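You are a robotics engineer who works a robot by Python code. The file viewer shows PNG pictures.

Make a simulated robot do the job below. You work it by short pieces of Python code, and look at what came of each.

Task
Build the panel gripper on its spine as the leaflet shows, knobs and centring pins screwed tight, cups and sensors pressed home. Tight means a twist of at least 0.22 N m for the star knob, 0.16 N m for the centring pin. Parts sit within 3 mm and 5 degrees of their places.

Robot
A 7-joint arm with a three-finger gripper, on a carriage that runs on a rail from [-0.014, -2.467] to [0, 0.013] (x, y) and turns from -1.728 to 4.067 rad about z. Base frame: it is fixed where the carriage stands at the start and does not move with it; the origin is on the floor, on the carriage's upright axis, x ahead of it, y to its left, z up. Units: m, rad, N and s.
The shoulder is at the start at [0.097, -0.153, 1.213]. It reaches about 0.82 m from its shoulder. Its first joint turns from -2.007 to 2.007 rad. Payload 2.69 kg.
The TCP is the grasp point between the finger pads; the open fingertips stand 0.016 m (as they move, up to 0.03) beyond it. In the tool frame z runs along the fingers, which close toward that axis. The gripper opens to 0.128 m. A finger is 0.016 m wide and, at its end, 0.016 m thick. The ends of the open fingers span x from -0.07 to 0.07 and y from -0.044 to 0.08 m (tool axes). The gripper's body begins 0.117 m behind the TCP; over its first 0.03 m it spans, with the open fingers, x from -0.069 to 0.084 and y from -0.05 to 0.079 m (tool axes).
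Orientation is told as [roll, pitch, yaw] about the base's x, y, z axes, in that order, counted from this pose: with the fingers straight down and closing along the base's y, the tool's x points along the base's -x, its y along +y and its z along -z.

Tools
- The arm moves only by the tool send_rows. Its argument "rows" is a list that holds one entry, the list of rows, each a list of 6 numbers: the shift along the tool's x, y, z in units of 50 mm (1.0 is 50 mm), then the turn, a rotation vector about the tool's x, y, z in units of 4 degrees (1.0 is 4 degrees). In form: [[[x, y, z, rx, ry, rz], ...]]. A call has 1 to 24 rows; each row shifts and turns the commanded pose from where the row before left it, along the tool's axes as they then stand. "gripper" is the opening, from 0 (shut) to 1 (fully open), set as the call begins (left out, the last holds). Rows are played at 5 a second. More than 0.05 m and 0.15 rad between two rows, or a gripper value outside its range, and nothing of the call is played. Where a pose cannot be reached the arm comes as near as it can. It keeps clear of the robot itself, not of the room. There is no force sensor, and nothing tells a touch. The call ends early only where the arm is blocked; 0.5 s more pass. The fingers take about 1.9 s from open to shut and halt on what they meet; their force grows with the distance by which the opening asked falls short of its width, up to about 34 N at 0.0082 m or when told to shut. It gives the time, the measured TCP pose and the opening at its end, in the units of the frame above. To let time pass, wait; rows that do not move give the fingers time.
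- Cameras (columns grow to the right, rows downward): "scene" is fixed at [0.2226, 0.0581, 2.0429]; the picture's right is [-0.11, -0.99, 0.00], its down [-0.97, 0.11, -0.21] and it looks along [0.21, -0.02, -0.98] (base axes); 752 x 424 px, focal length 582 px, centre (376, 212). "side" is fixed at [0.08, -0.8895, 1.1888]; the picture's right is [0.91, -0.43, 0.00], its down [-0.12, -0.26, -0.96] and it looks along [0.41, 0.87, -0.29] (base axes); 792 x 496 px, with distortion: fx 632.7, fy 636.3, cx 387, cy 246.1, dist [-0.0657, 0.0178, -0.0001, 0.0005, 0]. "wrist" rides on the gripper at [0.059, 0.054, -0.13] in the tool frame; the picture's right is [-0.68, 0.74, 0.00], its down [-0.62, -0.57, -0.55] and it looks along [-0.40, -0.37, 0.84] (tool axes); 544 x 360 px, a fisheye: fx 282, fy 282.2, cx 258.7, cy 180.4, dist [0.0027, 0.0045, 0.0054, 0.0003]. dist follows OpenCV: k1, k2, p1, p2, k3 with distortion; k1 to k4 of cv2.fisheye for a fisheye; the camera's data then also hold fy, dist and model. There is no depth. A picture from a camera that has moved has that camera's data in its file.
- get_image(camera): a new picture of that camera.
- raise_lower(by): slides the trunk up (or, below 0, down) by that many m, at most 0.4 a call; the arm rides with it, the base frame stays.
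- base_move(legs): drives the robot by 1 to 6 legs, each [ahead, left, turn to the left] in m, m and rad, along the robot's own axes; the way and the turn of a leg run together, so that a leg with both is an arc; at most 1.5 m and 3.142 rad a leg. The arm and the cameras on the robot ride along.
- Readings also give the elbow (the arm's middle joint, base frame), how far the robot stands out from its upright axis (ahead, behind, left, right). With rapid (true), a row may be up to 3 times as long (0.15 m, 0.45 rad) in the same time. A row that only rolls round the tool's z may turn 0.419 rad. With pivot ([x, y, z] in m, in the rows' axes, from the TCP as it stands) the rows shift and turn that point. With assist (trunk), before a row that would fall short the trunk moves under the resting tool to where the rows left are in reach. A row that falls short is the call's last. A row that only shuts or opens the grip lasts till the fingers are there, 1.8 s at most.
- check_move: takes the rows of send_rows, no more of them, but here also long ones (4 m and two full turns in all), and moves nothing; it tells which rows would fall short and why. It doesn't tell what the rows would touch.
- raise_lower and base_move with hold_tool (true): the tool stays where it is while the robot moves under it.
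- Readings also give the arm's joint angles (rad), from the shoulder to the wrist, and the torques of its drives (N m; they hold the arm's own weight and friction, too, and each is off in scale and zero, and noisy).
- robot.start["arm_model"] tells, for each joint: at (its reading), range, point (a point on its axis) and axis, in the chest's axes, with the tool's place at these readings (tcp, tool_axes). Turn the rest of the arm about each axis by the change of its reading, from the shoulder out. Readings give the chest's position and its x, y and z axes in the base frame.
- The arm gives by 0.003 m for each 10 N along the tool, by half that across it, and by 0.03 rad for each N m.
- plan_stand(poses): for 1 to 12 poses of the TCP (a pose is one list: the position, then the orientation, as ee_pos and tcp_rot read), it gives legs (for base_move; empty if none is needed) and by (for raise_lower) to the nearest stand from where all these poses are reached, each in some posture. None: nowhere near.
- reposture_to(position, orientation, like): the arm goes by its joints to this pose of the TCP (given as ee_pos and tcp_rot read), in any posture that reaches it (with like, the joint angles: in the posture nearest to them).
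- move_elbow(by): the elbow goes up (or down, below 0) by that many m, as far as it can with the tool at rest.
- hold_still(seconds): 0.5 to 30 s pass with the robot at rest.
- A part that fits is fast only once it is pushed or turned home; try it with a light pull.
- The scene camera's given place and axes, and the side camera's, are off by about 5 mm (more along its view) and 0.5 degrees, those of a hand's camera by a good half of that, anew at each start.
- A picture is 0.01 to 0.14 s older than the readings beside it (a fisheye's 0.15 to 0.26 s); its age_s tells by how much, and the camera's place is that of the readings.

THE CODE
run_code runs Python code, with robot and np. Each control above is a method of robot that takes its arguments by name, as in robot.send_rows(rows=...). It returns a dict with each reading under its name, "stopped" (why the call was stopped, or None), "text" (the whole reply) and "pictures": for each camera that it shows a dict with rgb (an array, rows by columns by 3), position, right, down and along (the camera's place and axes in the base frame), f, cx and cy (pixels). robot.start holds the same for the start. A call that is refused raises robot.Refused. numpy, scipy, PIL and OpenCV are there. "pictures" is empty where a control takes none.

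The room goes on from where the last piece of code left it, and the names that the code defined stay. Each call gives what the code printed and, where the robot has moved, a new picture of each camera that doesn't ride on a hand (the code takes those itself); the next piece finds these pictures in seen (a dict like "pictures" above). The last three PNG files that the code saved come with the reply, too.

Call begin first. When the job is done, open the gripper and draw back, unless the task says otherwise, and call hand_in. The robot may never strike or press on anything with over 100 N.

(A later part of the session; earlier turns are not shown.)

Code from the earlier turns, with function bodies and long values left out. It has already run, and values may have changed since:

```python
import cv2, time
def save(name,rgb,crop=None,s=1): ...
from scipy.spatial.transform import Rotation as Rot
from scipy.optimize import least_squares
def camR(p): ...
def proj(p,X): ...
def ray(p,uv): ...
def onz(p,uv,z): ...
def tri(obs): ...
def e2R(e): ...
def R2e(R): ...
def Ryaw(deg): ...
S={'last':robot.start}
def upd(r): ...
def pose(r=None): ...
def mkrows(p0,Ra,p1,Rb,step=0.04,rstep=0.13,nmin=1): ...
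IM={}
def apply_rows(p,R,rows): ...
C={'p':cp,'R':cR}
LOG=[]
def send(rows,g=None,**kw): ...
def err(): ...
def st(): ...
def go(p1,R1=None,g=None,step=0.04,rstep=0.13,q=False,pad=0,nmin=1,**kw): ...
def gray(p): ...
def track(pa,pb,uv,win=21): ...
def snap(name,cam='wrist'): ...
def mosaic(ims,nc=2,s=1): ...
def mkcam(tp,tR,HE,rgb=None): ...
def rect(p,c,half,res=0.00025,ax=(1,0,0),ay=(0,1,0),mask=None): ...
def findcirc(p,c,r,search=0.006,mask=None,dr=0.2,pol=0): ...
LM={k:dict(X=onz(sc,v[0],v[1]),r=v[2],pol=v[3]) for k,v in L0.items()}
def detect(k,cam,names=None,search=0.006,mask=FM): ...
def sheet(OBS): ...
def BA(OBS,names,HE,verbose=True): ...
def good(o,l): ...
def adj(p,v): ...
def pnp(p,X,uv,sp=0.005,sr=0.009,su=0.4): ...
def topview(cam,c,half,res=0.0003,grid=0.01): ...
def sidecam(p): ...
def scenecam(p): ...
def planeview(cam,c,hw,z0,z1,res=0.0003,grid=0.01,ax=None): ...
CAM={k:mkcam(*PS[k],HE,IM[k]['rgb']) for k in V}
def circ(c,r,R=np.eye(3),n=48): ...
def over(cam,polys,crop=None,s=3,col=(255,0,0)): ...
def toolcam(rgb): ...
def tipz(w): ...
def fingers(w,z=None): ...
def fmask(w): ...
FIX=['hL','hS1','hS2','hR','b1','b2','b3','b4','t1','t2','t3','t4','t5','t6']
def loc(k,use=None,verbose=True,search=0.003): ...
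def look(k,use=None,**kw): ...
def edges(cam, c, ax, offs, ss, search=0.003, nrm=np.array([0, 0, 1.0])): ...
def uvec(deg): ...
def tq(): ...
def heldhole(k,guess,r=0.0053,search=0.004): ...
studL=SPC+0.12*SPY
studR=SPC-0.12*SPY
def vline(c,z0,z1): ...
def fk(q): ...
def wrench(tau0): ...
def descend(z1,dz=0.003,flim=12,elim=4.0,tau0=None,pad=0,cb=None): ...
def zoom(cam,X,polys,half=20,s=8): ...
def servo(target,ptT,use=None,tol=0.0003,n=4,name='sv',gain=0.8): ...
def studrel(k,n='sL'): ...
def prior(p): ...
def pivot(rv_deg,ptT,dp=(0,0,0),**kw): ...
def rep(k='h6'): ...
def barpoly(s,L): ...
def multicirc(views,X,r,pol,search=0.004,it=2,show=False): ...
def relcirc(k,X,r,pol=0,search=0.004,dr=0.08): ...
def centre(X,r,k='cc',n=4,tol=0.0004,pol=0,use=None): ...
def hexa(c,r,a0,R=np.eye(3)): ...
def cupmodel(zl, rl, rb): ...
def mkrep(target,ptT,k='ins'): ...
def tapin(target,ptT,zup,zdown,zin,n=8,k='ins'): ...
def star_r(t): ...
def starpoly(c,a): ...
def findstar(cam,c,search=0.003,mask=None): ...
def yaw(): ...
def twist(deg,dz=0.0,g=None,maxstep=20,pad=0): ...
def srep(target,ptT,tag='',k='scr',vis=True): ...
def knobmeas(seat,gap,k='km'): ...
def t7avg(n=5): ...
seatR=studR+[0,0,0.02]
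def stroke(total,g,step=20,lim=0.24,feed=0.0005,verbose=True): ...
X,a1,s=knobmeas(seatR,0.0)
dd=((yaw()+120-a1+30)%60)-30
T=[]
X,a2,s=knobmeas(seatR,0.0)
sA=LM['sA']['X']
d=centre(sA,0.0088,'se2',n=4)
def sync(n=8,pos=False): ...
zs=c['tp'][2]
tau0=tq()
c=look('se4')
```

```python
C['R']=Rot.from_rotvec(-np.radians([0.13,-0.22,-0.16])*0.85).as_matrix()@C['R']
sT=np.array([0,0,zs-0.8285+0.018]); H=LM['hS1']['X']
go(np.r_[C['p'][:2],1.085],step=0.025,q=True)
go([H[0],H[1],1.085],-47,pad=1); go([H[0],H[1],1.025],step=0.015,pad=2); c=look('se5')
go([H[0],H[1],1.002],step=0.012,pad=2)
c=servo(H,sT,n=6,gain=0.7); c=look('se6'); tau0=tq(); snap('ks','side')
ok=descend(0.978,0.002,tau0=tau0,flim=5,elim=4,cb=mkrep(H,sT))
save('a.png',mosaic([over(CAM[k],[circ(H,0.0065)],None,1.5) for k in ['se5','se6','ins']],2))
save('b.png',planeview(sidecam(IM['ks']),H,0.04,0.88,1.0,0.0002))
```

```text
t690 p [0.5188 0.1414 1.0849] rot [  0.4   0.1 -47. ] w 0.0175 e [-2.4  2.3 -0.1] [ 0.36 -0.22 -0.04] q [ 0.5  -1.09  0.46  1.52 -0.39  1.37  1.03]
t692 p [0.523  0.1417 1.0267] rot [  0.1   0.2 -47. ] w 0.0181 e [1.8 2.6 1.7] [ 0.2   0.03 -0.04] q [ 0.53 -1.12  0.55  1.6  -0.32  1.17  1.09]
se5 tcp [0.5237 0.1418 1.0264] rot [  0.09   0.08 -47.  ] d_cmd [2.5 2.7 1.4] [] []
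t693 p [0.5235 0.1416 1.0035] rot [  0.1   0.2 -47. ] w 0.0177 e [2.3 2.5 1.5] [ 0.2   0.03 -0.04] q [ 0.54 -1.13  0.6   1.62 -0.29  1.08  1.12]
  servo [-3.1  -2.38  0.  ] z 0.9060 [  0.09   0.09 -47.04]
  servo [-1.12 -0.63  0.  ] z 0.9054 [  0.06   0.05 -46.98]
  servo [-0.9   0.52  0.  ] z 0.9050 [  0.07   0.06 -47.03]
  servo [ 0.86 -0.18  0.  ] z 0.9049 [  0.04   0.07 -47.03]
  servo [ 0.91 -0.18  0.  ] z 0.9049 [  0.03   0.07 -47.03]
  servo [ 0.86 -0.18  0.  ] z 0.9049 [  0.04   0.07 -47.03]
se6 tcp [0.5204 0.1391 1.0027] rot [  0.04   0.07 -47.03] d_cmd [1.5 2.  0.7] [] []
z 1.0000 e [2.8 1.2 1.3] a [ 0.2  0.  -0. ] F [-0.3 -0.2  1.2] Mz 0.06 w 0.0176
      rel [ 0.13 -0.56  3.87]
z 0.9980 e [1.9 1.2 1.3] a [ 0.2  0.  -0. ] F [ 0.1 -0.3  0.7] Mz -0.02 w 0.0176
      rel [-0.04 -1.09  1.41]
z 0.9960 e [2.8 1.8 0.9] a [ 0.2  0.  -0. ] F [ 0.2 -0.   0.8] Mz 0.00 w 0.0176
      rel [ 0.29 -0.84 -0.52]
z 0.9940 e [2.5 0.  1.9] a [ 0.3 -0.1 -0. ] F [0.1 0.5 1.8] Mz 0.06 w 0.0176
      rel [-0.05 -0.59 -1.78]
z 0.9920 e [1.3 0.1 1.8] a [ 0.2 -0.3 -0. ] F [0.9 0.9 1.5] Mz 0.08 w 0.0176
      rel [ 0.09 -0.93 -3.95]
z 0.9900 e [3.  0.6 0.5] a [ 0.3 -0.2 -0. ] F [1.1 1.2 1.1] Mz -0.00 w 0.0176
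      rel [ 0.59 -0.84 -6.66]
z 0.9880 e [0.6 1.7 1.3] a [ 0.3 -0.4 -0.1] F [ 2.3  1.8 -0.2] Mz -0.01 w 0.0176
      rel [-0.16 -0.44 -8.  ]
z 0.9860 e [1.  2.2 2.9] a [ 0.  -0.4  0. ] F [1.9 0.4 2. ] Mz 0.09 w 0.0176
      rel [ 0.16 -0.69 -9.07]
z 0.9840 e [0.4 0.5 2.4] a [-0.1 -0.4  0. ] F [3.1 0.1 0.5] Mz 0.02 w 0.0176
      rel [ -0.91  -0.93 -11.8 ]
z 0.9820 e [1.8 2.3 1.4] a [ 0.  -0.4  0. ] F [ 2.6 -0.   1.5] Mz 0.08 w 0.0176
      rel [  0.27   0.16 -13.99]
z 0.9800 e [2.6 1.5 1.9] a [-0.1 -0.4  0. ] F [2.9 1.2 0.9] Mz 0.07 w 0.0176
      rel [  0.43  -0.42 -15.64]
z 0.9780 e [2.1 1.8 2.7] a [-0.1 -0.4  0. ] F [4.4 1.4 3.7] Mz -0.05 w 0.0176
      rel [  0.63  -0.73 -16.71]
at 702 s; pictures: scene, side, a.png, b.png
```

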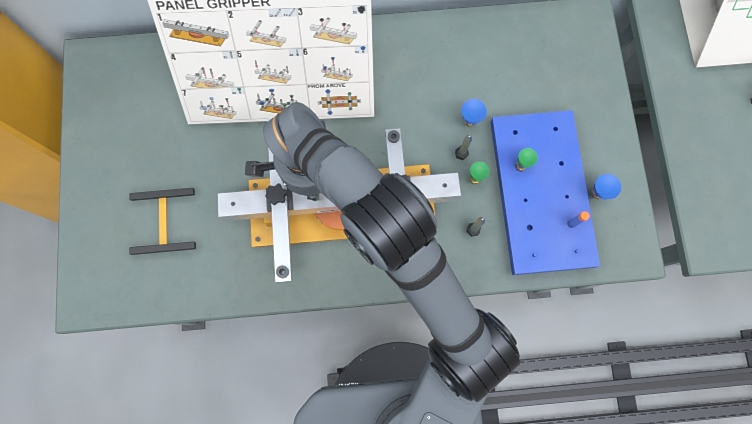

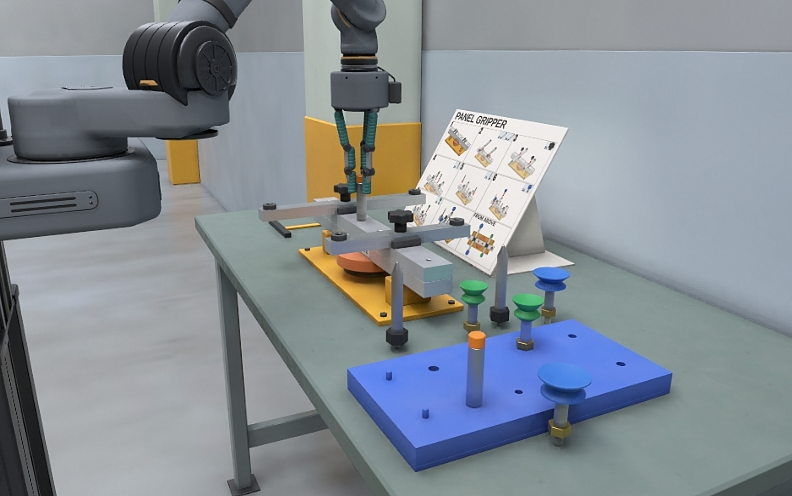

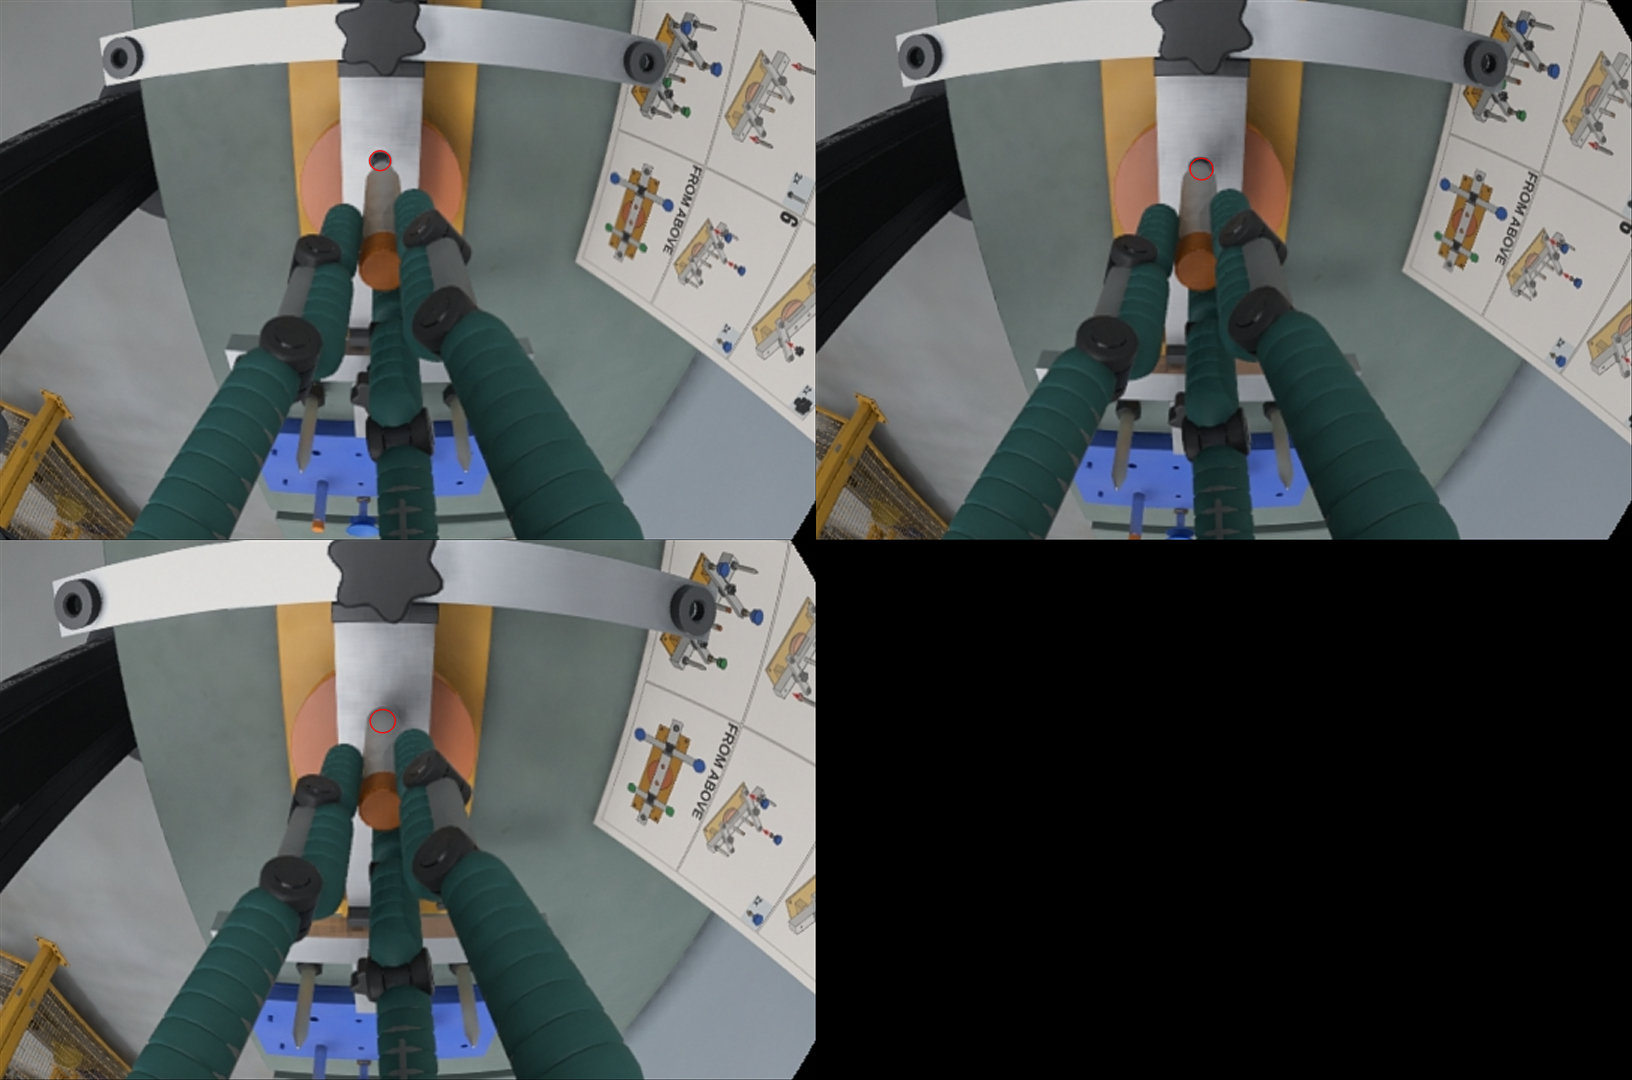

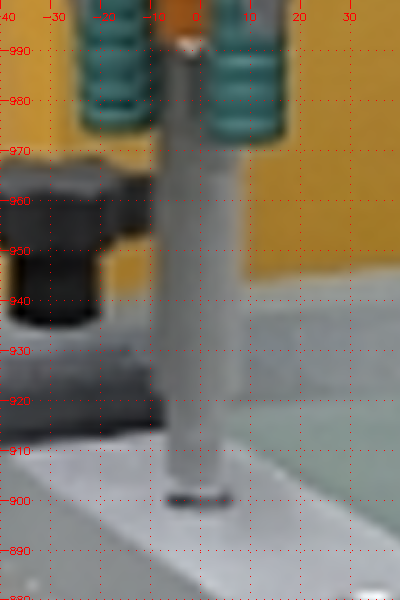

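```python
def press(fmax=25,maxd=0.014,dz=0.001):
    z0=C['p'][2]
    while C['p'][2]>z0-maxd:
        go(C['p']-[0,0,dz],q=True); w=wrench(tau0)
        print('  cz %.4f z %.4f'%(C['p'][2],S['last']['ee_pos'][2]),'ez %.1f'%err()[0][2],'F',w[:3].round(1),'w',S['last']['grip_width'])
        if w[2]>fmax or S['last']['stopped']: break
def pull(fmax=5,maxd=0.016,dz=0.001):
    z0=C['p'][2]
    while C['p'][2]<z0+maxd:
        go(C['p']+[0,0,dz],q=True); w=wrench(tau0)
        print('  up cz %.4f z %.4f'%(C['p'][2],S['last']['ee_pos'][2]),'ez %.1f'%err()[0][2],'F',w[:3].round(1))
        if w[2]<-fmax or S['last']['stopped']: return True
    return False
go(C['p']+[0.001,0.0003,0],q=True)
press(25); mkrep(H,sT)()
print(pull(5,0.014)); mkrep(H,sT)()
snap('ks','side'); save('b.png',planeview(sidecam(IM['ks']),H,0.04,0.88,1.0,0.0002))
```

```text
cz 0.9770 z 0.9807 ez 3.7 F [-0.2  1.5  5.9] w 0.0176
  cz 0.9760 z 0.9807 ez 4.7 F [0.1 1.1 8.5] w 0.0176
  cz 0.9750 z 0.9807 ez 5.7 F [ 1.3  1.1 10.8] w 0.0176
  cz 0.9740 z 0.9807 ez 6.7 F [ 1.2  1.  13.8] w 0.0176
  cz 0.9730 z 0.9807 ez 7.7 F [ 1.4  0.7 15.7] w 0.0176
  cz 0.9720 z 0.9807 ez 8.7 F [ 1.5 -0.3 20.4] w 0.0176
  cz 0.9710 z 0.9807 ez 9.7 F [ 1.4 -0.4 22.8] w 0.0176
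  cz 0.9700 z 0.9807 ez 10.7 F [ 1.2 -0.2 24.6] w 0.0176
  cz 0.9690 z 0.9807 ez 11.7 F [ 1.  -1.  26.6] w 0.0176
      rel [  0.33  -0.4  -16.81]
  up cz 0.9700 z 0.9807 ez 10.7 F [ 1.4 -0.2 22.7]
  up cz 0.9710 z 0.9807 ez 9.7 F [ 1.9  2.1 19.3]
  up cz 0.9720 z 0.9807 ez 8.7 F [ 1.2  0.6 17.7]
  up cz 0.9730 z 0.9807 ez 7.7 F [ 1.7  0.7 15.3]
  up cz 0.9740 z 0.9807 ez 6.7 F [ 0.2  1.  13.3]
  up cz 0.9750 z 0.9807 ez 5.7 F [0.1 1.8 8.9]
  up cz 0.9760 z 0.9807 ez 4.7 F [ 1.2  0.6 10.1]
  up cz 0.9770 z 0.9807 ez 3.7 F [1.9 1.6 5.7]
  up cz 0.9780 z 0.9807 ez 2.7 F [1.8 0.6 5.4]
  up cz 0.9790 z 0.9807 ez 1.7 F [ 0.1  2.9 -0.3]
  up cz 0.9800 z 0.9807 ez 0.7 F [ 0.3  3.4 -2.6]
  up cz 0.9810 z 0.9807 ez -0.3 F [-1.2  1.7 -2.1]
  up cz 0.9820 z 0.9807 ez -1.3 F [-0.5  1.2 -5.3]
True
      rel [  0.01  -0.61 -17.11]
at 711 s; pictures: scene, side, b.png
```

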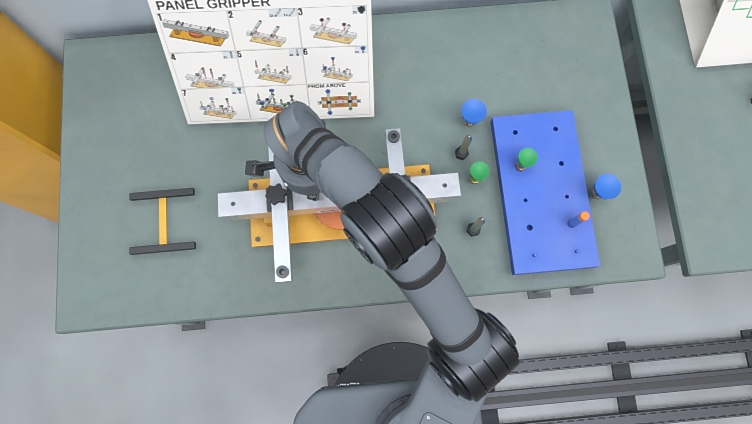

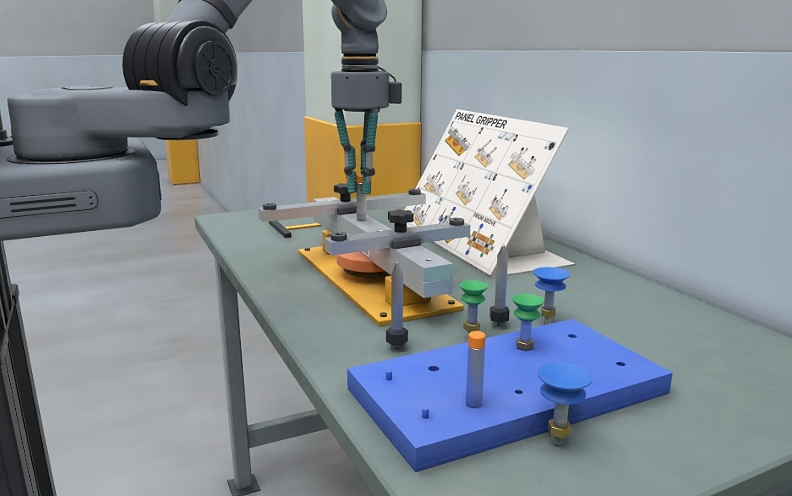

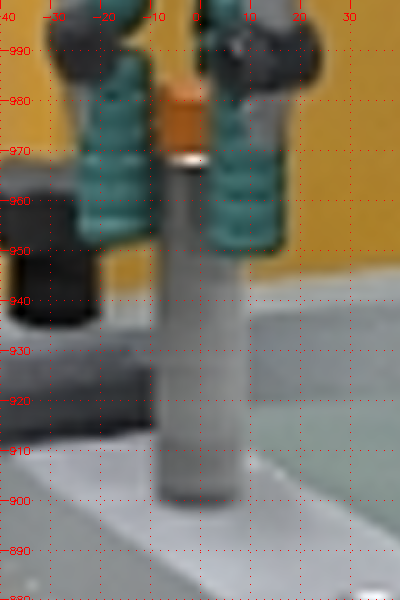

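```python
print(pull(8.5,0.004)); mkrep(H,sT)()
go(np.r_[C['p'][:2],0.979],q=True,step=0.002); press(15,dz=0.002)
go(np.r_[C['p'][:2],0.9795],q=True,step=0.002)
send([[0]*6]*3,0.14); send([[0]*6]*3,0.4)
go(np.r_[C['p'][:2],1.04],step=0.015,g=None,q=True); send([[0]*6]*2,0.9)
vs=[]
for i,(dx,dy,y) in enumerate([(0,0.0,-47),(0.0,-0.02,40),(0,-0.01,130)]):
    go([H[0]+dx,H[1]+dy,1.04],y,pad=2,q=True); look('sm%d'%i); vs.append('sm%d'%i)
X,e,vis=multicirc(vs,H+[0,0,0.083],0.0088,0); print(X-H,e)
snap('ks','side'); save('b.png',planeview(sidecam(IM['ks']),H,0.04,0.88,1.0,0.0002))
save('a.png',mosaic([zoom(CAM[k],H+[0,0,0.04],[circ(H,0.009),circ(X,0.0088)],45,5) for k in vs],3))
```

```text
up cz 0.9830 z 0.9839 ez 0.9 F [-0.3  1.7  0.2]
  up cz 0.9840 z 0.9841 ez 0.1 F [0.5 0.8 0.5]
  up cz 0.9850 z 0.9858 ez 0.8 F [ 0.1  0.4 -0.1]
  up cz 0.9860 z 0.9872 ez 1.2 F [0.4 0.3 0.3]
  up cz 0.9870 z 0.9891 ez 2.1 F [ 1.1  0.4 -0. ]
False
      rel [-1.01  0.19 -9.13]
  cz 0.9770 z 0.9819 ez 4.9 F [-0.2 -0.3  9. ] w 0.0176
  cz 0.9750 z 0.9819 ez 6.9 F [ 0.   0.7 11.3] w 0.0176
  cz 0.9730 z 0.9819 ez 8.9 F [-2.  -1.3 17.1] w 0.0176
sm0 tcp [0.5236 0.1412 1.0408] rot [  0.06   0.04 -46.99] d_cmd [2.4 2.1 0.8] ['hS2'] [0.1]
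sm1 tcp [0.5217 0.1205 1.0416] rot [ 0.   -0.16 39.98] d_cmd [0.6 1.4 1.6] ['hS2', 'hR'] [0.2 0.2]
sm2 tcp [0.5234 0.1298 1.0403] rot [ -0.14  -0.03 130.  ] d_cmd [2.3 0.8 0.3] ['hS2'] [0.]
[-0.     -0.0001  0.0828] [array([-0.4, -0. ]), array([-0.2, -0.2]), array([-0.5,  0.2])]
at 728 s; pictures: scene, side, b.png, a.png
```

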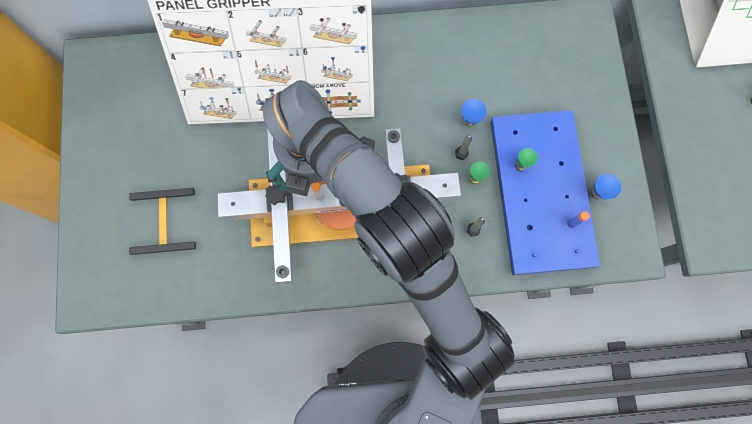

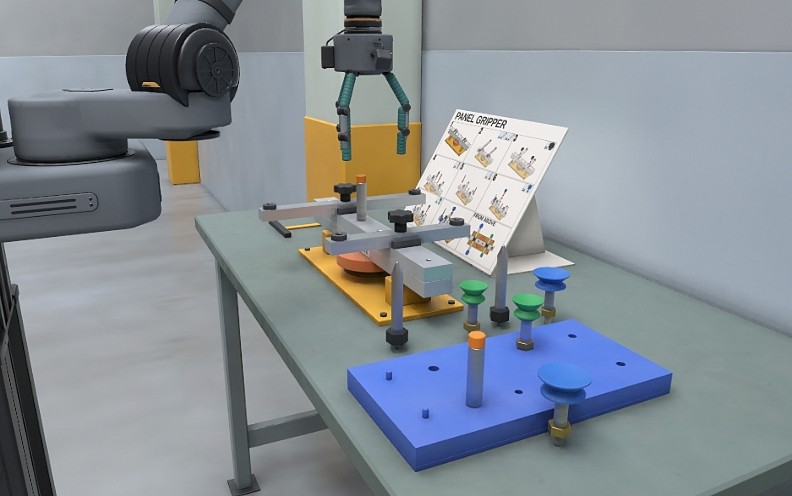

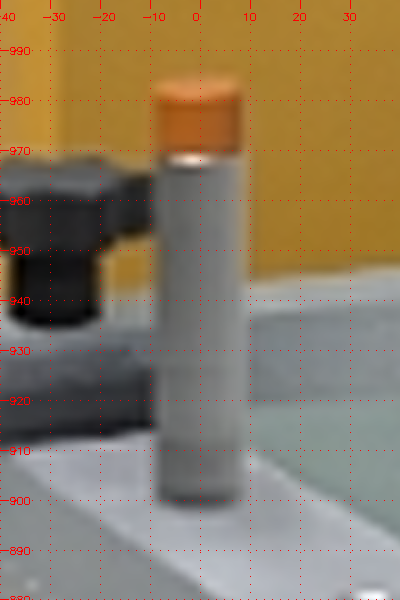

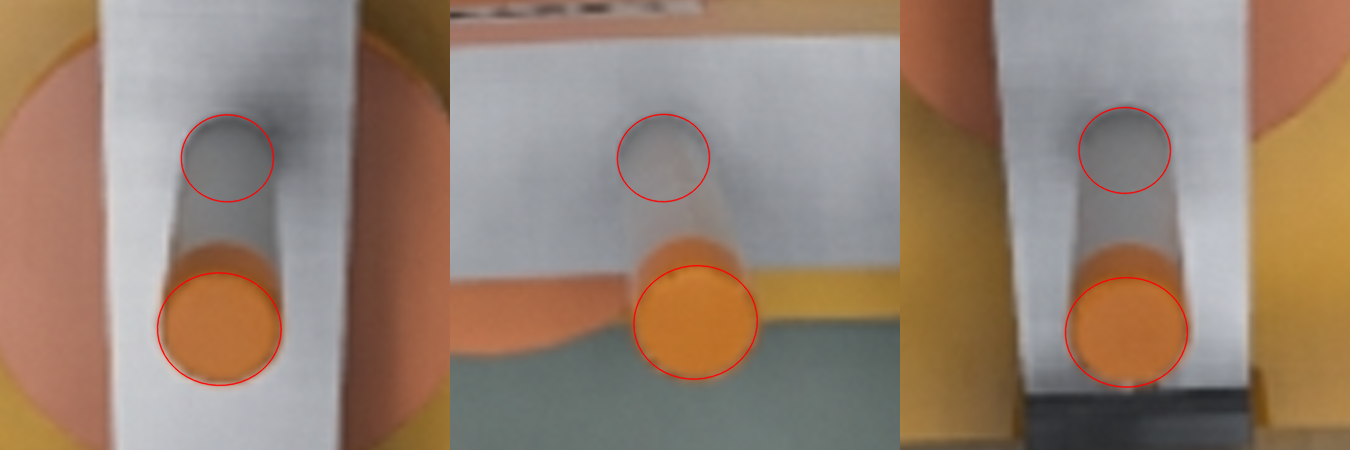

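```python
go([H[0]-0.001,H[1]-0.001,1.03],-47,g=0.36,pad=1)
topS=H+[0,0,0.0828]
go(np.r_[C['p'][:2],0.979],step=0.012,pad=2); d=centre(topS,0.0088,'se2',n=4)
tau_s=[]
for i in range(6): send([[0]*6]); tau_s.append(tq())
tau0=np.mean(tau_s,0)
for g in [0.2,0.15,0.0]: send([[0]*6]*3,g)
def trace(dz,n,stop=None):
    out=[]
    for i in range(n):
        go(C['p']+[0,0,dz],q=True); w=wrench(tau0); send([[0]*6]); w=(w+wrench(tau0))/2
        k=snap('tr'); out.append((C['p'][2],S['last']['ee_pos'][2],w[2],w[0],w[1],k))
        if stop and stop(w): break
    return out
ref=snap('tr0'); loc('tr0')
def visdz(p,ref,refcam,mask_rects):
    g=gray(ref); M=np.zeros(g.shape,np.uint8)
    for r in mask_rects: cv2.rectangle(M,r[:2],r[2:],255,-1)
    uv=cv2.goodFeaturesToTrack(g,40,0.03,6,mask=M).reshape(-1,2); X=onz(refcam,uv,0.924); q=track(ref,p,uv,15)
    f=lambda t:np.r_[(proj(refcam,X-t*1e-3)-q).ravel()]
    return least_squares(f,np.zeros(3),loss='soft_l1',f_scale=0.1).x
MR=[(20,10,110,80),(420,10,475,75)]
up=trace(0.0005,14)
dn=trace(-0.0005,22,lambda w:w[2]>12)
for o in up+dn: print('cz %.4f z %.4f Fz %.1f  Fxy %.1f %.1f'%o[:5],visdz(o[5],ref,CAM['tr0'],MR).round(2))
```

```text
t733 p [0.5214 0.1397 1.031 ] rot [  0.1   0.3 -47.4] w 0.0464 e [1.2 1.6 1. ] [ 0.29  0.11 -0.38] q [ 0.55 -1.14  0.55  1.59 -0.32  1.18  1.1 ]
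t735 p [0.5226 0.1398 0.9819] rot [  0.1   0.1 -47.2] w 0.0464 e [2.4 1.7 2.9] [ 0.16 -0.01 -0.21] q [ 0.58 -1.18  0.65  1.64 -0.26  1.    1.15]
  centre d [-1.02  4.14] X [0.5216 0.1435 0.9827] r 8.87 rms 0.65 frac 0.83 z 0.9816
  centre d [-1.27 -3.03] X [0.5207 0.1389 0.9827] r 8.61 rms 0.49 frac 0.65 z 0.9808
  centre d [ 0.9  -0.95] X [0.5217 0.1392 0.9827] r 8.64 rms 0.48 frac 0.69 z 0.9801
  centre d [0.17 0.36] X [0.5208 0.1378 0.9827] r 8.77 rms 0.42 frac 0.73 z 0.9792
tr0 tcp [0.5204 0.1378 0.979 ] rot [  0.06   0.1  -47.18] d_cmd [ 1.3 -0.4  0. ] [] []
cz 0.9795 z 0.9791 Fz -6.4  Fxy -0.4 0.5 [-0.12 -0.04 -0.05]
cz 0.9800 z 0.9791 Fz -6.1  Fxy -1.5 -1.8 [-0.07 -0.04 -0.12]
cz 0.9805 z 0.9830 Fz 0.6  Fxy 0.2 -2.3 [0.21 0.31 2.61]
cz 0.9810 z 0.9828 Fz 0.4  Fxy 1.1 -2.2 [0.1  0.33 2.44]
cz 0.9815 z 0.9831 Fz -1.8  Fxy 2.0 -2.3 [0.12 0.31 2.53]
cz 0.9820 z 0.9833 Fz -1.9  Fxy 1.7 -2.5 [0.12 0.32 2.59]
cz 0.9825 z 0.9838 Fz -1.3  Fxy 1.6 -3.0 [-0.14  0.42  3.99]
cz 0.9830 z 0.9867 Fz -1.3  Fxy 2.4 -2.0 [-0.3   0.36  5.45]
cz 0.9835 z 0.9868 Fz -1.4  Fxy 2.3 -1.7 [-0.42  0.37  5.51]
cz 0.9840 z 0.9868 Fz -1.3  Fxy 2.3 -1.7 [-0.45  0.38  5.54]
cz 0.9845 z 0.9860 Fz -1.1  Fxy 1.1 -1.1 [-0.96  0.38  6.08]
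cz 0.9850 z 0.9870 Fz -1.0  Fxy 0.6 -0.5 [-1.17  0.36  6.7 ]
cz 0.9855 z 0.9879 Fz -1.1  Fxy 0.3 -0.1 [-1.12  0.42  6.69]
cz 0.9860 z 0.9879 Fz -1.1  Fxy 0.1 0.0 [-1.16  0.47  7.31]
cz 0.9855 z 0.9863 Fz -0.9  Fxy -0.6 -2.0 [-1.01  0.53  5.75]
cz 0.9850 z 0.9863 Fz -1.1  Fxy -0.6 -2.3 [-0.95  0.54  5.84]
cz 0.9845 z 0.9866 Fz 0.1  Fxy -1.9 -0.9 [-1.14  0.51  4.97]
cz 0.9840 z 0.9865 Fz -0.3  Fxy -2.1 -1.1 [-1.06  0.46  4.95]
cz 0.9835 z 0.9854 Fz 0.2  Fxy -1.5 -2.1 [-0.77  0.51  4.09]
cz 0.9830 z 0.9854 Fz 0.2  Fxy -1.0 -2.5 [-0.65  0.49  3.97]
cz 0.9825 z 0.9854 Fz -0.3  Fxy -0.7 -2.9 [-0.62  0.57  3.91]
cz 0.9820 z 0.9833 Fz 0.6  Fxy -0.7 -3.1 [-0.42  0.63  3.23]
cz 0.9815 z 0.9833 Fz 0.4  Fxy -0.6 -3.2 [-0.44  0.65  3.14]
cz 0.9810 z 0.9834 Fz 0.7  Fxy -0.8 -3.3 [-0.43  0.65  2.43]
cz 0.9805 z 0.9805 Fz 1.0  Fxy -0.8 -3.6 [-0.21  0.64  1.04]
cz 0.9800 z 0.9805 Fz 0.6  Fxy -0.6 -3.5 [-0.06  0.65  0.23]
cz 0.9795 z 0.9803 Fz -0.2  Fxy 1.5 -2.1 [0.36 0.62 0.36]
cz 0.9790 z 0.9789 Fz -1.3  Fxy 0.9 -2.0 [0.06 0.22 0.24]
cz 0.9785 z 0.9789 Fz -2.4  Fxy 1.2 -2.3 [ 0.15  0.01 -0.28]
cz 0.9780 z 0.9789 Fz 0.1  Fxy 1.6 -4.5 [ 0.15 -0.   -0.35]
cz 0.9775 z 0.9789 Fz 2.6  Fxy 1.2 -4.6 [ 0.26 -0.05 -0.35]
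cz 0.9770 z 0.9789 Fz 2.3  Fxy -0.6 -4.9 [ 0.17 -0.11 -0.37]
cz 0.9765 z 0.9789 Fz 5.2  Fxy -0.6 -3.5 [ 0.17 -0.09 -0.37]
cz 0.9760 z 0.9789 Fz 4.1  Fxy -0.3 -3.3 [ 0.17 -0.04 -0.35]
cz 0.9755 z 0.9789 Fz 4.5  Fxy -0.4 -3.3 [ 0.13 -0.05 -0.37]
cz 0.9750 z 0.9789 Fz 6.9  Fxy 1.4 -4.0 [ 0.3  -0.08 -0.28]
at 769 s; pictures: scene, side
```

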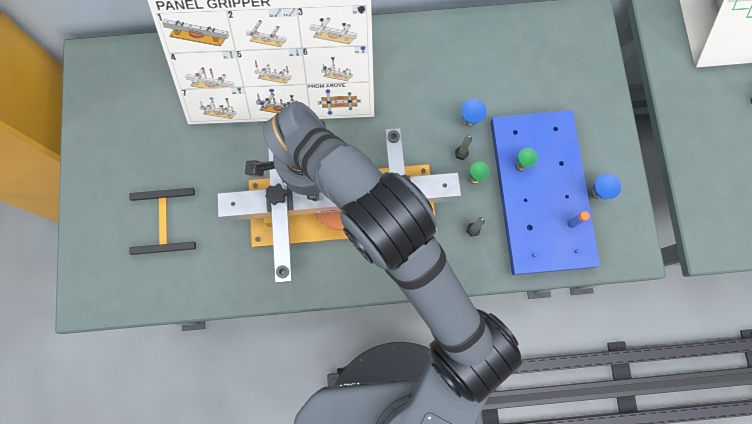

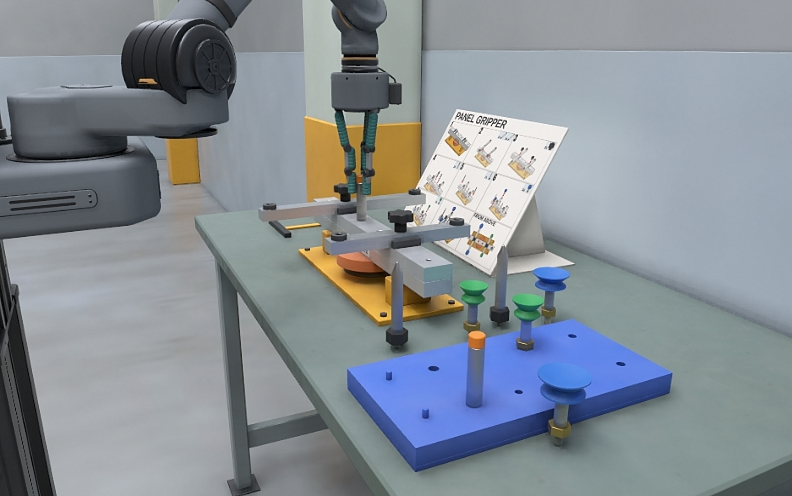

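```python
go(C['p']+[0,-0.0008,0],q=True)
pr=trace(-0.0015,10,lambda w:w[2]>33)
for o in pr: print('cz %.4f z %.4f Fz %.1f  Fxy %.1f %.1f'%o[:5],visdz(o[5],ref,CAM['tr0'],MR).round(2))
go(np.r_[C['p'][:2],0.9755],q=True,step=0.003)
pr=trace(0.0005,8,lambda w:w[2]<-3)
for o in pr: print('cz %.4f z %.4f Fz %.1f  Fxy %.1f %.1f'%o[:5],visdz(o[5],ref,CAM['tr0'],MR).round(2))
```

```text
cz 0.9735 z 0.9789 Fz 10.0  Fxy 2.5 -2.0 [ 0.36 -0.05 -0.22]
cz 0.9720 z 0.9789 Fz 14.4  Fxy -0.9 -3.9 [ 0.34 -0.05 -0.27]
cz 0.9705 z 0.9789 Fz 16.3  Fxy -0.6 -3.1 [ 0.39 -0.   -0.21]
cz 0.9690 z 0.9789 Fz 21.2  Fxy 0.8 -3.0 [ 0.67  0.04 -0.14]
cz 0.9675 z 0.9789 Fz 22.7  Fxy 1.1 -3.5 [ 0.82  0.08 -0.13]
cz 0.9660 z 0.9789 Fz 27.0  Fxy -0.9 -4.7 [ 0.92  0.1  -0.18]
cz 0.9645 z 0.9788 Fz 29.5  Fxy -1.2 -4.0 [ 1.06  0.11 -0.08]
cz 0.9630 z 0.9788 Fz 31.8  Fxy -1.3 -4.0 [ 1.13  0.16 -0.01]
cz 0.9615 z 0.9788 Fz 36.2  Fxy -1.3 -4.3 [1.48 0.28 0.04]
cz 0.9760 z 0.9788 Fz 1.8  Fxy 2.4 -1.2 [ 1.01  0.24 -0.05]
cz 0.9765 z 0.9788 Fz 2.0  Fxy 0.6 -0.6 [ 0.7   0.2  -0.14]
cz 0.9770 z 0.9788 Fz -0.8  Fxy 0.5 -0.1 [ 0.7   0.2  -0.14]
cz 0.9775 z 0.9788 Fz -1.1  Fxy 0.3 0.0 [ 0.66  0.2  -0.15]
cz 0.9780 z 0.9788 Fz -0.6  Fxy 0.0 0.1 [ 0.58  0.17 -0.17]
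cz 0.9785 z 0.9788 Fz -3.6  Fxy -0.4 -1.6 [ 0.57  0.17 -0.22]
at 780 s; pictures: scene, side
```

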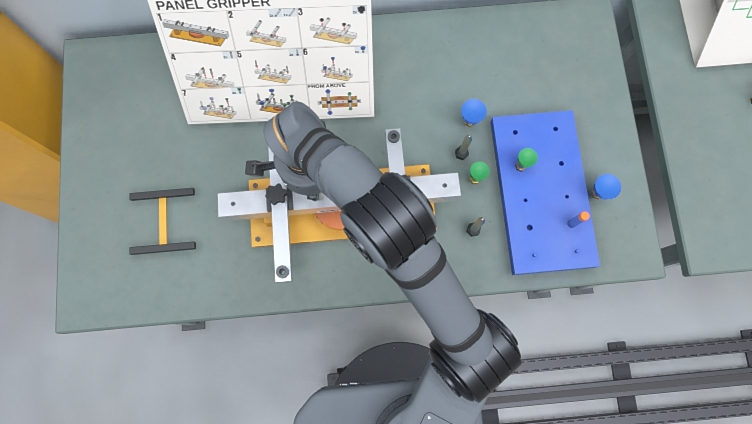

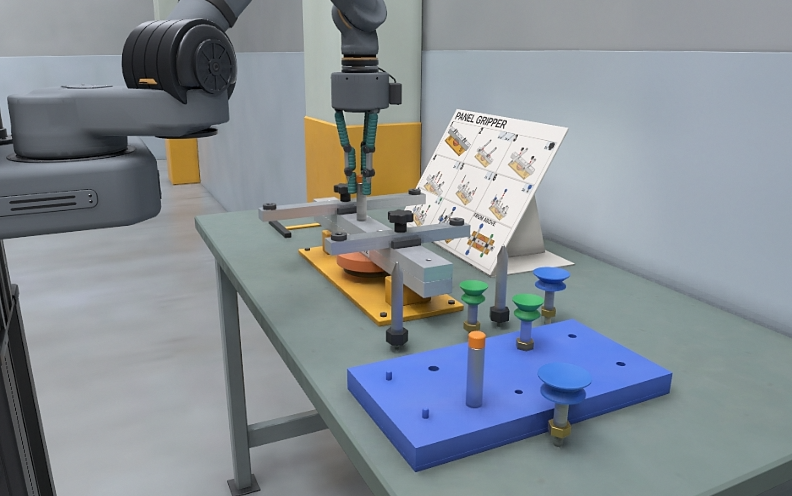

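```python
go(np.r_[C['p'][:2],0.972],q=True,step=0.003); go(np.r_[C['p'][:2],0.976],q=True,step=0.003)
send([[0]*6]*3,0.145); send([[0]*6]*3,0.36)
go(np.r_[C['p'][:2],1.05],step=0.015,q=True)
C['p']=C['p']+[0.001,0.0015,0.001]
sB=LM['sB']['X']
go([sB[0],sB[1],1.04],-10,pad=1); go([sB[0],sB[1],0.955],step=0.02,pad=2)
d=centre(sB,0.0088,'se1',n=3,tol=0.0008)
assert d is not None and np.linalg.norm(d)<0.002
go(np.r_[C['p'][:2],0.908],step=0.01,pad=2)
d=centre(sB,0.0088,'se2',n=4)
assert d is not None and np.linalg.norm(d)<0.0015
for g in [0.22,0.16,0.12,0.0]:
    send([[0]*6]*3,g)
st(); c=look('se3'); zs=c['tp'][2]; tau0=tq()
for i in range(5):
    go(C['p']+[0,0,0.005],q=True); print(wrench(tau0).round(1),err()[0].round(1))
go(C['p']+[0,0,0.015],step=0.008,pad=2)
c=look('se4'); snap('ks','side')
save('a.png',mosaic([over(toolcam(IM[k]['rgb']),[circ([0,0,zs-0.911],0.0088),circ([0,0,zs-0.8285],0.009)],(200,100,330,230),4) for k in ['se2','se3','se4']],3))
```

```text
t788 p [ 0.4224 -0.3836  1.0421] rot [  0.1   0.  -10.5] w 0.0458 e [-5.2  1.6  2.1] [ 0.06 -0.01 -0.49] q [ 1.31 -0.69  0.54  1.55 -0.34  1.24 -0.78]
t791 p [ 0.4261 -0.3839  0.9552] rot [ -0.1  -0.1 -10.5] w 0.0458 e [-1.5  1.3  0.2] [-0.08 -0.1  -0.49] q [ 1.34 -0.72  0.7   1.65 -0.24  0.92 -0.68]
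  centre d [ 2.51 -1.45] X [ 0.4276 -0.385   0.911 ] r 8.82 rms 0.25 frac 1.00 z 0.9553
  centre d [1.35 1.22] X [ 0.4276 -0.385   0.911 ] r 8.84 rms 0.23 frac 1.00 z 0.9552
  centre d [0.62 0.38] X [ 0.4277 -0.3847  0.911 ] r 8.82 rms 0.24 frac 1.00 z 0.9549
t794 p [ 0.4284 -0.3841  0.909 ] rot [  0.1   0.  -10.5] w 0.0458 e [-2.   1.3  1. ] [ 0.06 -0.01 -0.49] q [ 1.36 -0.76  0.82  1.64 -0.21  0.8  -0.63]
  centre d [0.05 0.12] X [ 0.4275 -0.3847  0.911 ] r 8.80 rms 0.31 frac 0.71 z 0.9086
t798 p [ 0.4284 -0.3843  0.9089] rot [ -0.1   0.  -10.5] w 0.018 e [-2.   1.1  0.9] [-0.06  0.01 -0.49] q [ 1.36 -0.76  0.82  1.64 -0.21  0.8  -0.63]
se3 tcp [ 0.4281 -0.3852  0.9089] rot [ -0.04  -0.06 -10.46] d_cmd [-2.4  0.2  0.9] ['t4', 't5'] [0.1 0.1]
[-0.1  0.4 -0.2 -0. ] [-2.7 -0.8  0.9]
[ 0.7 -0.2 -0.7 -0.1] [-2.3  0.8  0.7]
[ 0.4 -0.1 -0.8 -0.1] [-1.8 -0.8 -0.2]
[ 0.4 -0.1 -0.8 -0.1] [-3.4  0.  -0.2]
[ 0.3 -0.1 -0.4 -0.1] [-2.4  1.7 -0.7]
t802 p [ 0.4278 -0.3854  0.9487] rot [  0.1   0.  -10.5] w 0.018 e [-2.6  0.   0.7] [ 0.06 -0.01 -0.49] q [ 1.35 -0.74  0.72  1.64 -0.24  0.92 -0.67]
se4 tcp [ 0.4272 -0.3854  0.9484] rot [  0.05  -0.03 -10.4 ] d_cmd [-3.3  0.   0.4] ['t2', 't4', 't5'] [0.  0.1 0.2]
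at 802 s; pictures: scene, side, a.png
```

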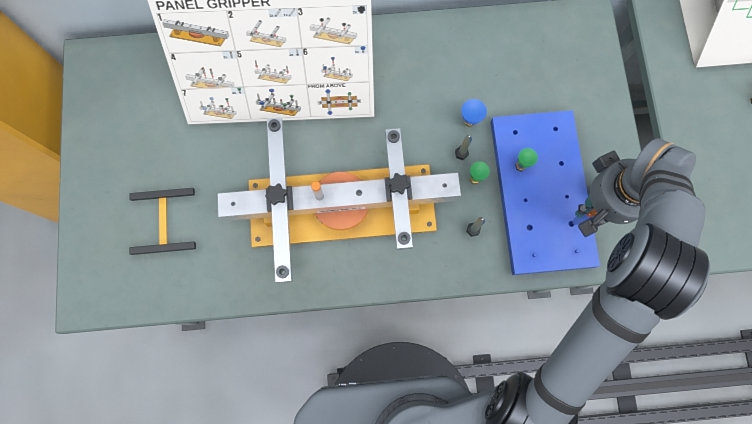

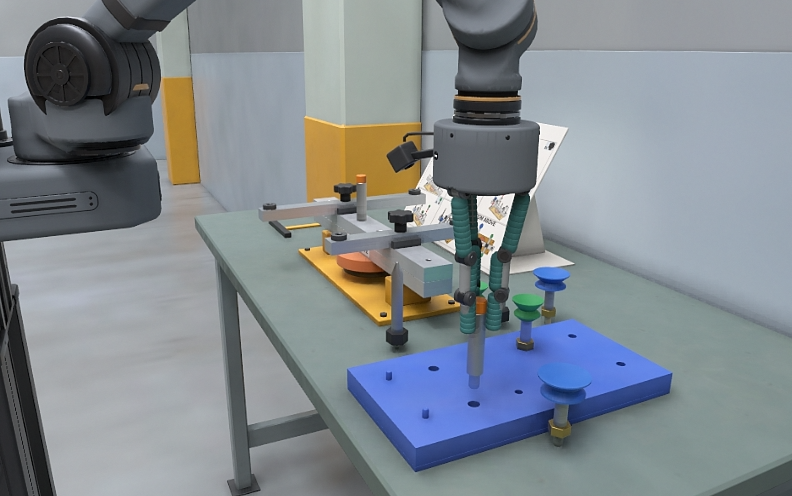

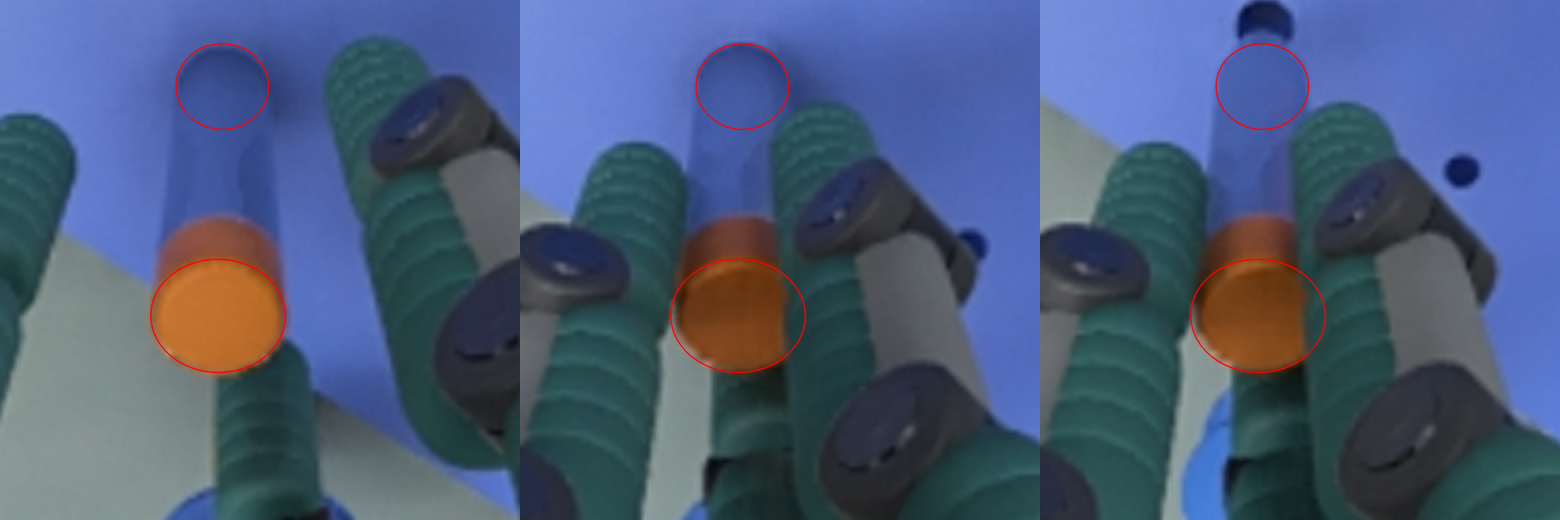

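```python
LM['s1']=dict(X=LM['hS1']['X']+[0,0,0.0828],r=0.0088,pol=0); FIX.remove('hS1'); FIX.append('s1'); FIX.remove('t3')
sT=np.array([0,0,zs-0.8285+0.018]); H=LM['hS2']['X']
go(np.r_[C['p'][:2],1.085],step=0.025,q=True)
go([H[0],H[1],1.085],-47,pad=1); go([H[0],H[1],1.025],step=0.015,pad=2); c=look('se5')
go([H[0],H[1],1.002],step=0.012,pad=2)
c=servo(H,sT,n=6,gain=0.7); c=look('se6'); tau0=tq()
ok=descend(0.978,0.002,tau0=tau0,flim=5,elim=5,cb=mkrep(H,sT))
save('a.png',mosaic([over(CAM[k],[circ(H,0.0065)],None,1.5) for k in ['se6','ins']],2))
```

```text
t806 p [0.5196 0.0549 1.0862] rot [  0.1   0.3 -47. ] w 0.0178 e [-1.  -4.1  1.2] [0.29 0.19 0.02] q [ 0.63 -1.04  0.37  1.63 -0.37  1.34  0.85]
t808 p [0.5201 0.0573 1.0248] rot [  0.1   0.2 -47.2] w 0.0178 e [-0.5 -1.7 -0.2] [ 0.2   0.03 -0.21] q [ 0.66 -1.09  0.48  1.74 -0.29  1.09  0.96]
se5 tcp [0.5215 0.0582 1.0246] rot [  0.08   0.08 -47.14] d_cmd [ 0.9 -0.8 -0.4] ['s1'] [0.]
t809 p [0.5198 0.0602 1.0015] rot [  0.    0.2 -47.2] w 0.0178 e [-0.8  1.2 -0.5] [ 0.13  0.12 -0.15] q [ 0.67 -1.11  0.52  1.77 -0.26  0.99  1.  ]
  servo [ 0.5  -0.26  0.  ] z 0.9033 [  0.01   0.07 -47.13]
  servo [-0.15  1.62  0.  ] z 0.9033 [  0.03   0.08 -47.15]
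  servo [-0.23 -0.35  0.  ] z 0.9039 [  0.01   0.08 -47.15]
  servo [-0.26 -0.55  0.  ] z 0.9040 [  0.01   0.08 -47.15]
  servo [ 1.35 -0.08  0.  ] z 0.9032 [  0.     0.1  -47.15]
  servo [-0.96  0.2   0.  ] z 0.9038 [  0.02   0.11 -47.15]
se6 tcp [0.5217 0.0586 1.0022] rot [  0.02   0.11 -47.15] d_cmd [ 0.2 -0.6  0.2] [] []
z 1.0000 e [ 0.6  0.  -1.6] a [ 0.1  0.1 -0.2] F [ 0.2 -0.2 -0.6] Mz -0.02 w 0.0178
      rel [ 1.   -0.33 -0.3 ]
z 0.9980 e [0.6 0.  0.2] a [ 0.1  0.1 -0.2] F [ 0.1 -0.1  0.3] Mz -0.03 w 0.0178
      rel [ 0.99 -0.31 -0.45]
z 0.9960 e [-0.1 -0.4 -0.1] a [ 0.1  0.1 -0.2] F [-0.6  0.4 -1.4] Mz -0.11 w 0.0178
      rel [ 0.76 -0.29 -2.41]
z 0.9940 e [ 0.4 -0.3 -0.4] a [-0.   0.1 -0.4] F [-0.  -0.1 -1.9] Mz -0.07 w 0.0178
      rel [ 0.82  0.32 -4.46]
z 0.9920 e [ 0.4  0.5 -0.1] a [-0.   0.3 -0.3] F [-1.8 -0.6  0.3] Mz -0.01 w 0.0178
      rel [ 1.01 -0.38 -6.31]
z 0.9900 e [ 1.2 -0.6  0.3] a [ 0.1  0.3 -0.3] F [-0.9  0.1 -1.4] Mz -0.11 w 0.0178
      rel [ 1.25 -0.15 -8.52]
z 0.9880 e [-0.4 -0.5 -0.2] a [ 0.1  0.  -0.2] F [-1.  -0.4  0.6] Mz -0.04 w 0.0178
      rel [  0.72   0.02 -10.54]
z 0.9860 e [0.7 0.2 0.7] a [-0.1  0.2 -0.3] F [-2.5 -0.5 -1.6] Mz -0.04 w 0.0178
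      rel [  0.79   0.07 -11.96]
z 0.9840 e [-0.1 -1.   1. ] a [-0.1  0.2 -0.3] F [-3.4 -0.6  1.3] Mz -0.01 w 0.0178
      rel [  0.71  -0.64 -13.15]
z 0.9820 e [0.1 0.7 0.9] a [-0.1  0.2 -0.3] F [-2.8 -0.7  0.9] Mz -0.00 w 0.0178
      rel [  0.37   0.14 -15.48]
z 0.9800 e [-1.1  0.5  0.3] a [-0.   0.1 -0.3] F [-5.3 -1.   2.5] Mz -0.04 w 0.0178
      rel [ -0.01   0.11 -17.52]
z 0.9780 e [-1.1  0.4  2.3] a [-0.   0.1 -0.3] F [-4.8 -0.7  8.3] Mz -0.03 w 0.0178
      rel [ -0.05   0.08 -17.53]
contact
at 818 s; pictures: scene, side, a.png
```

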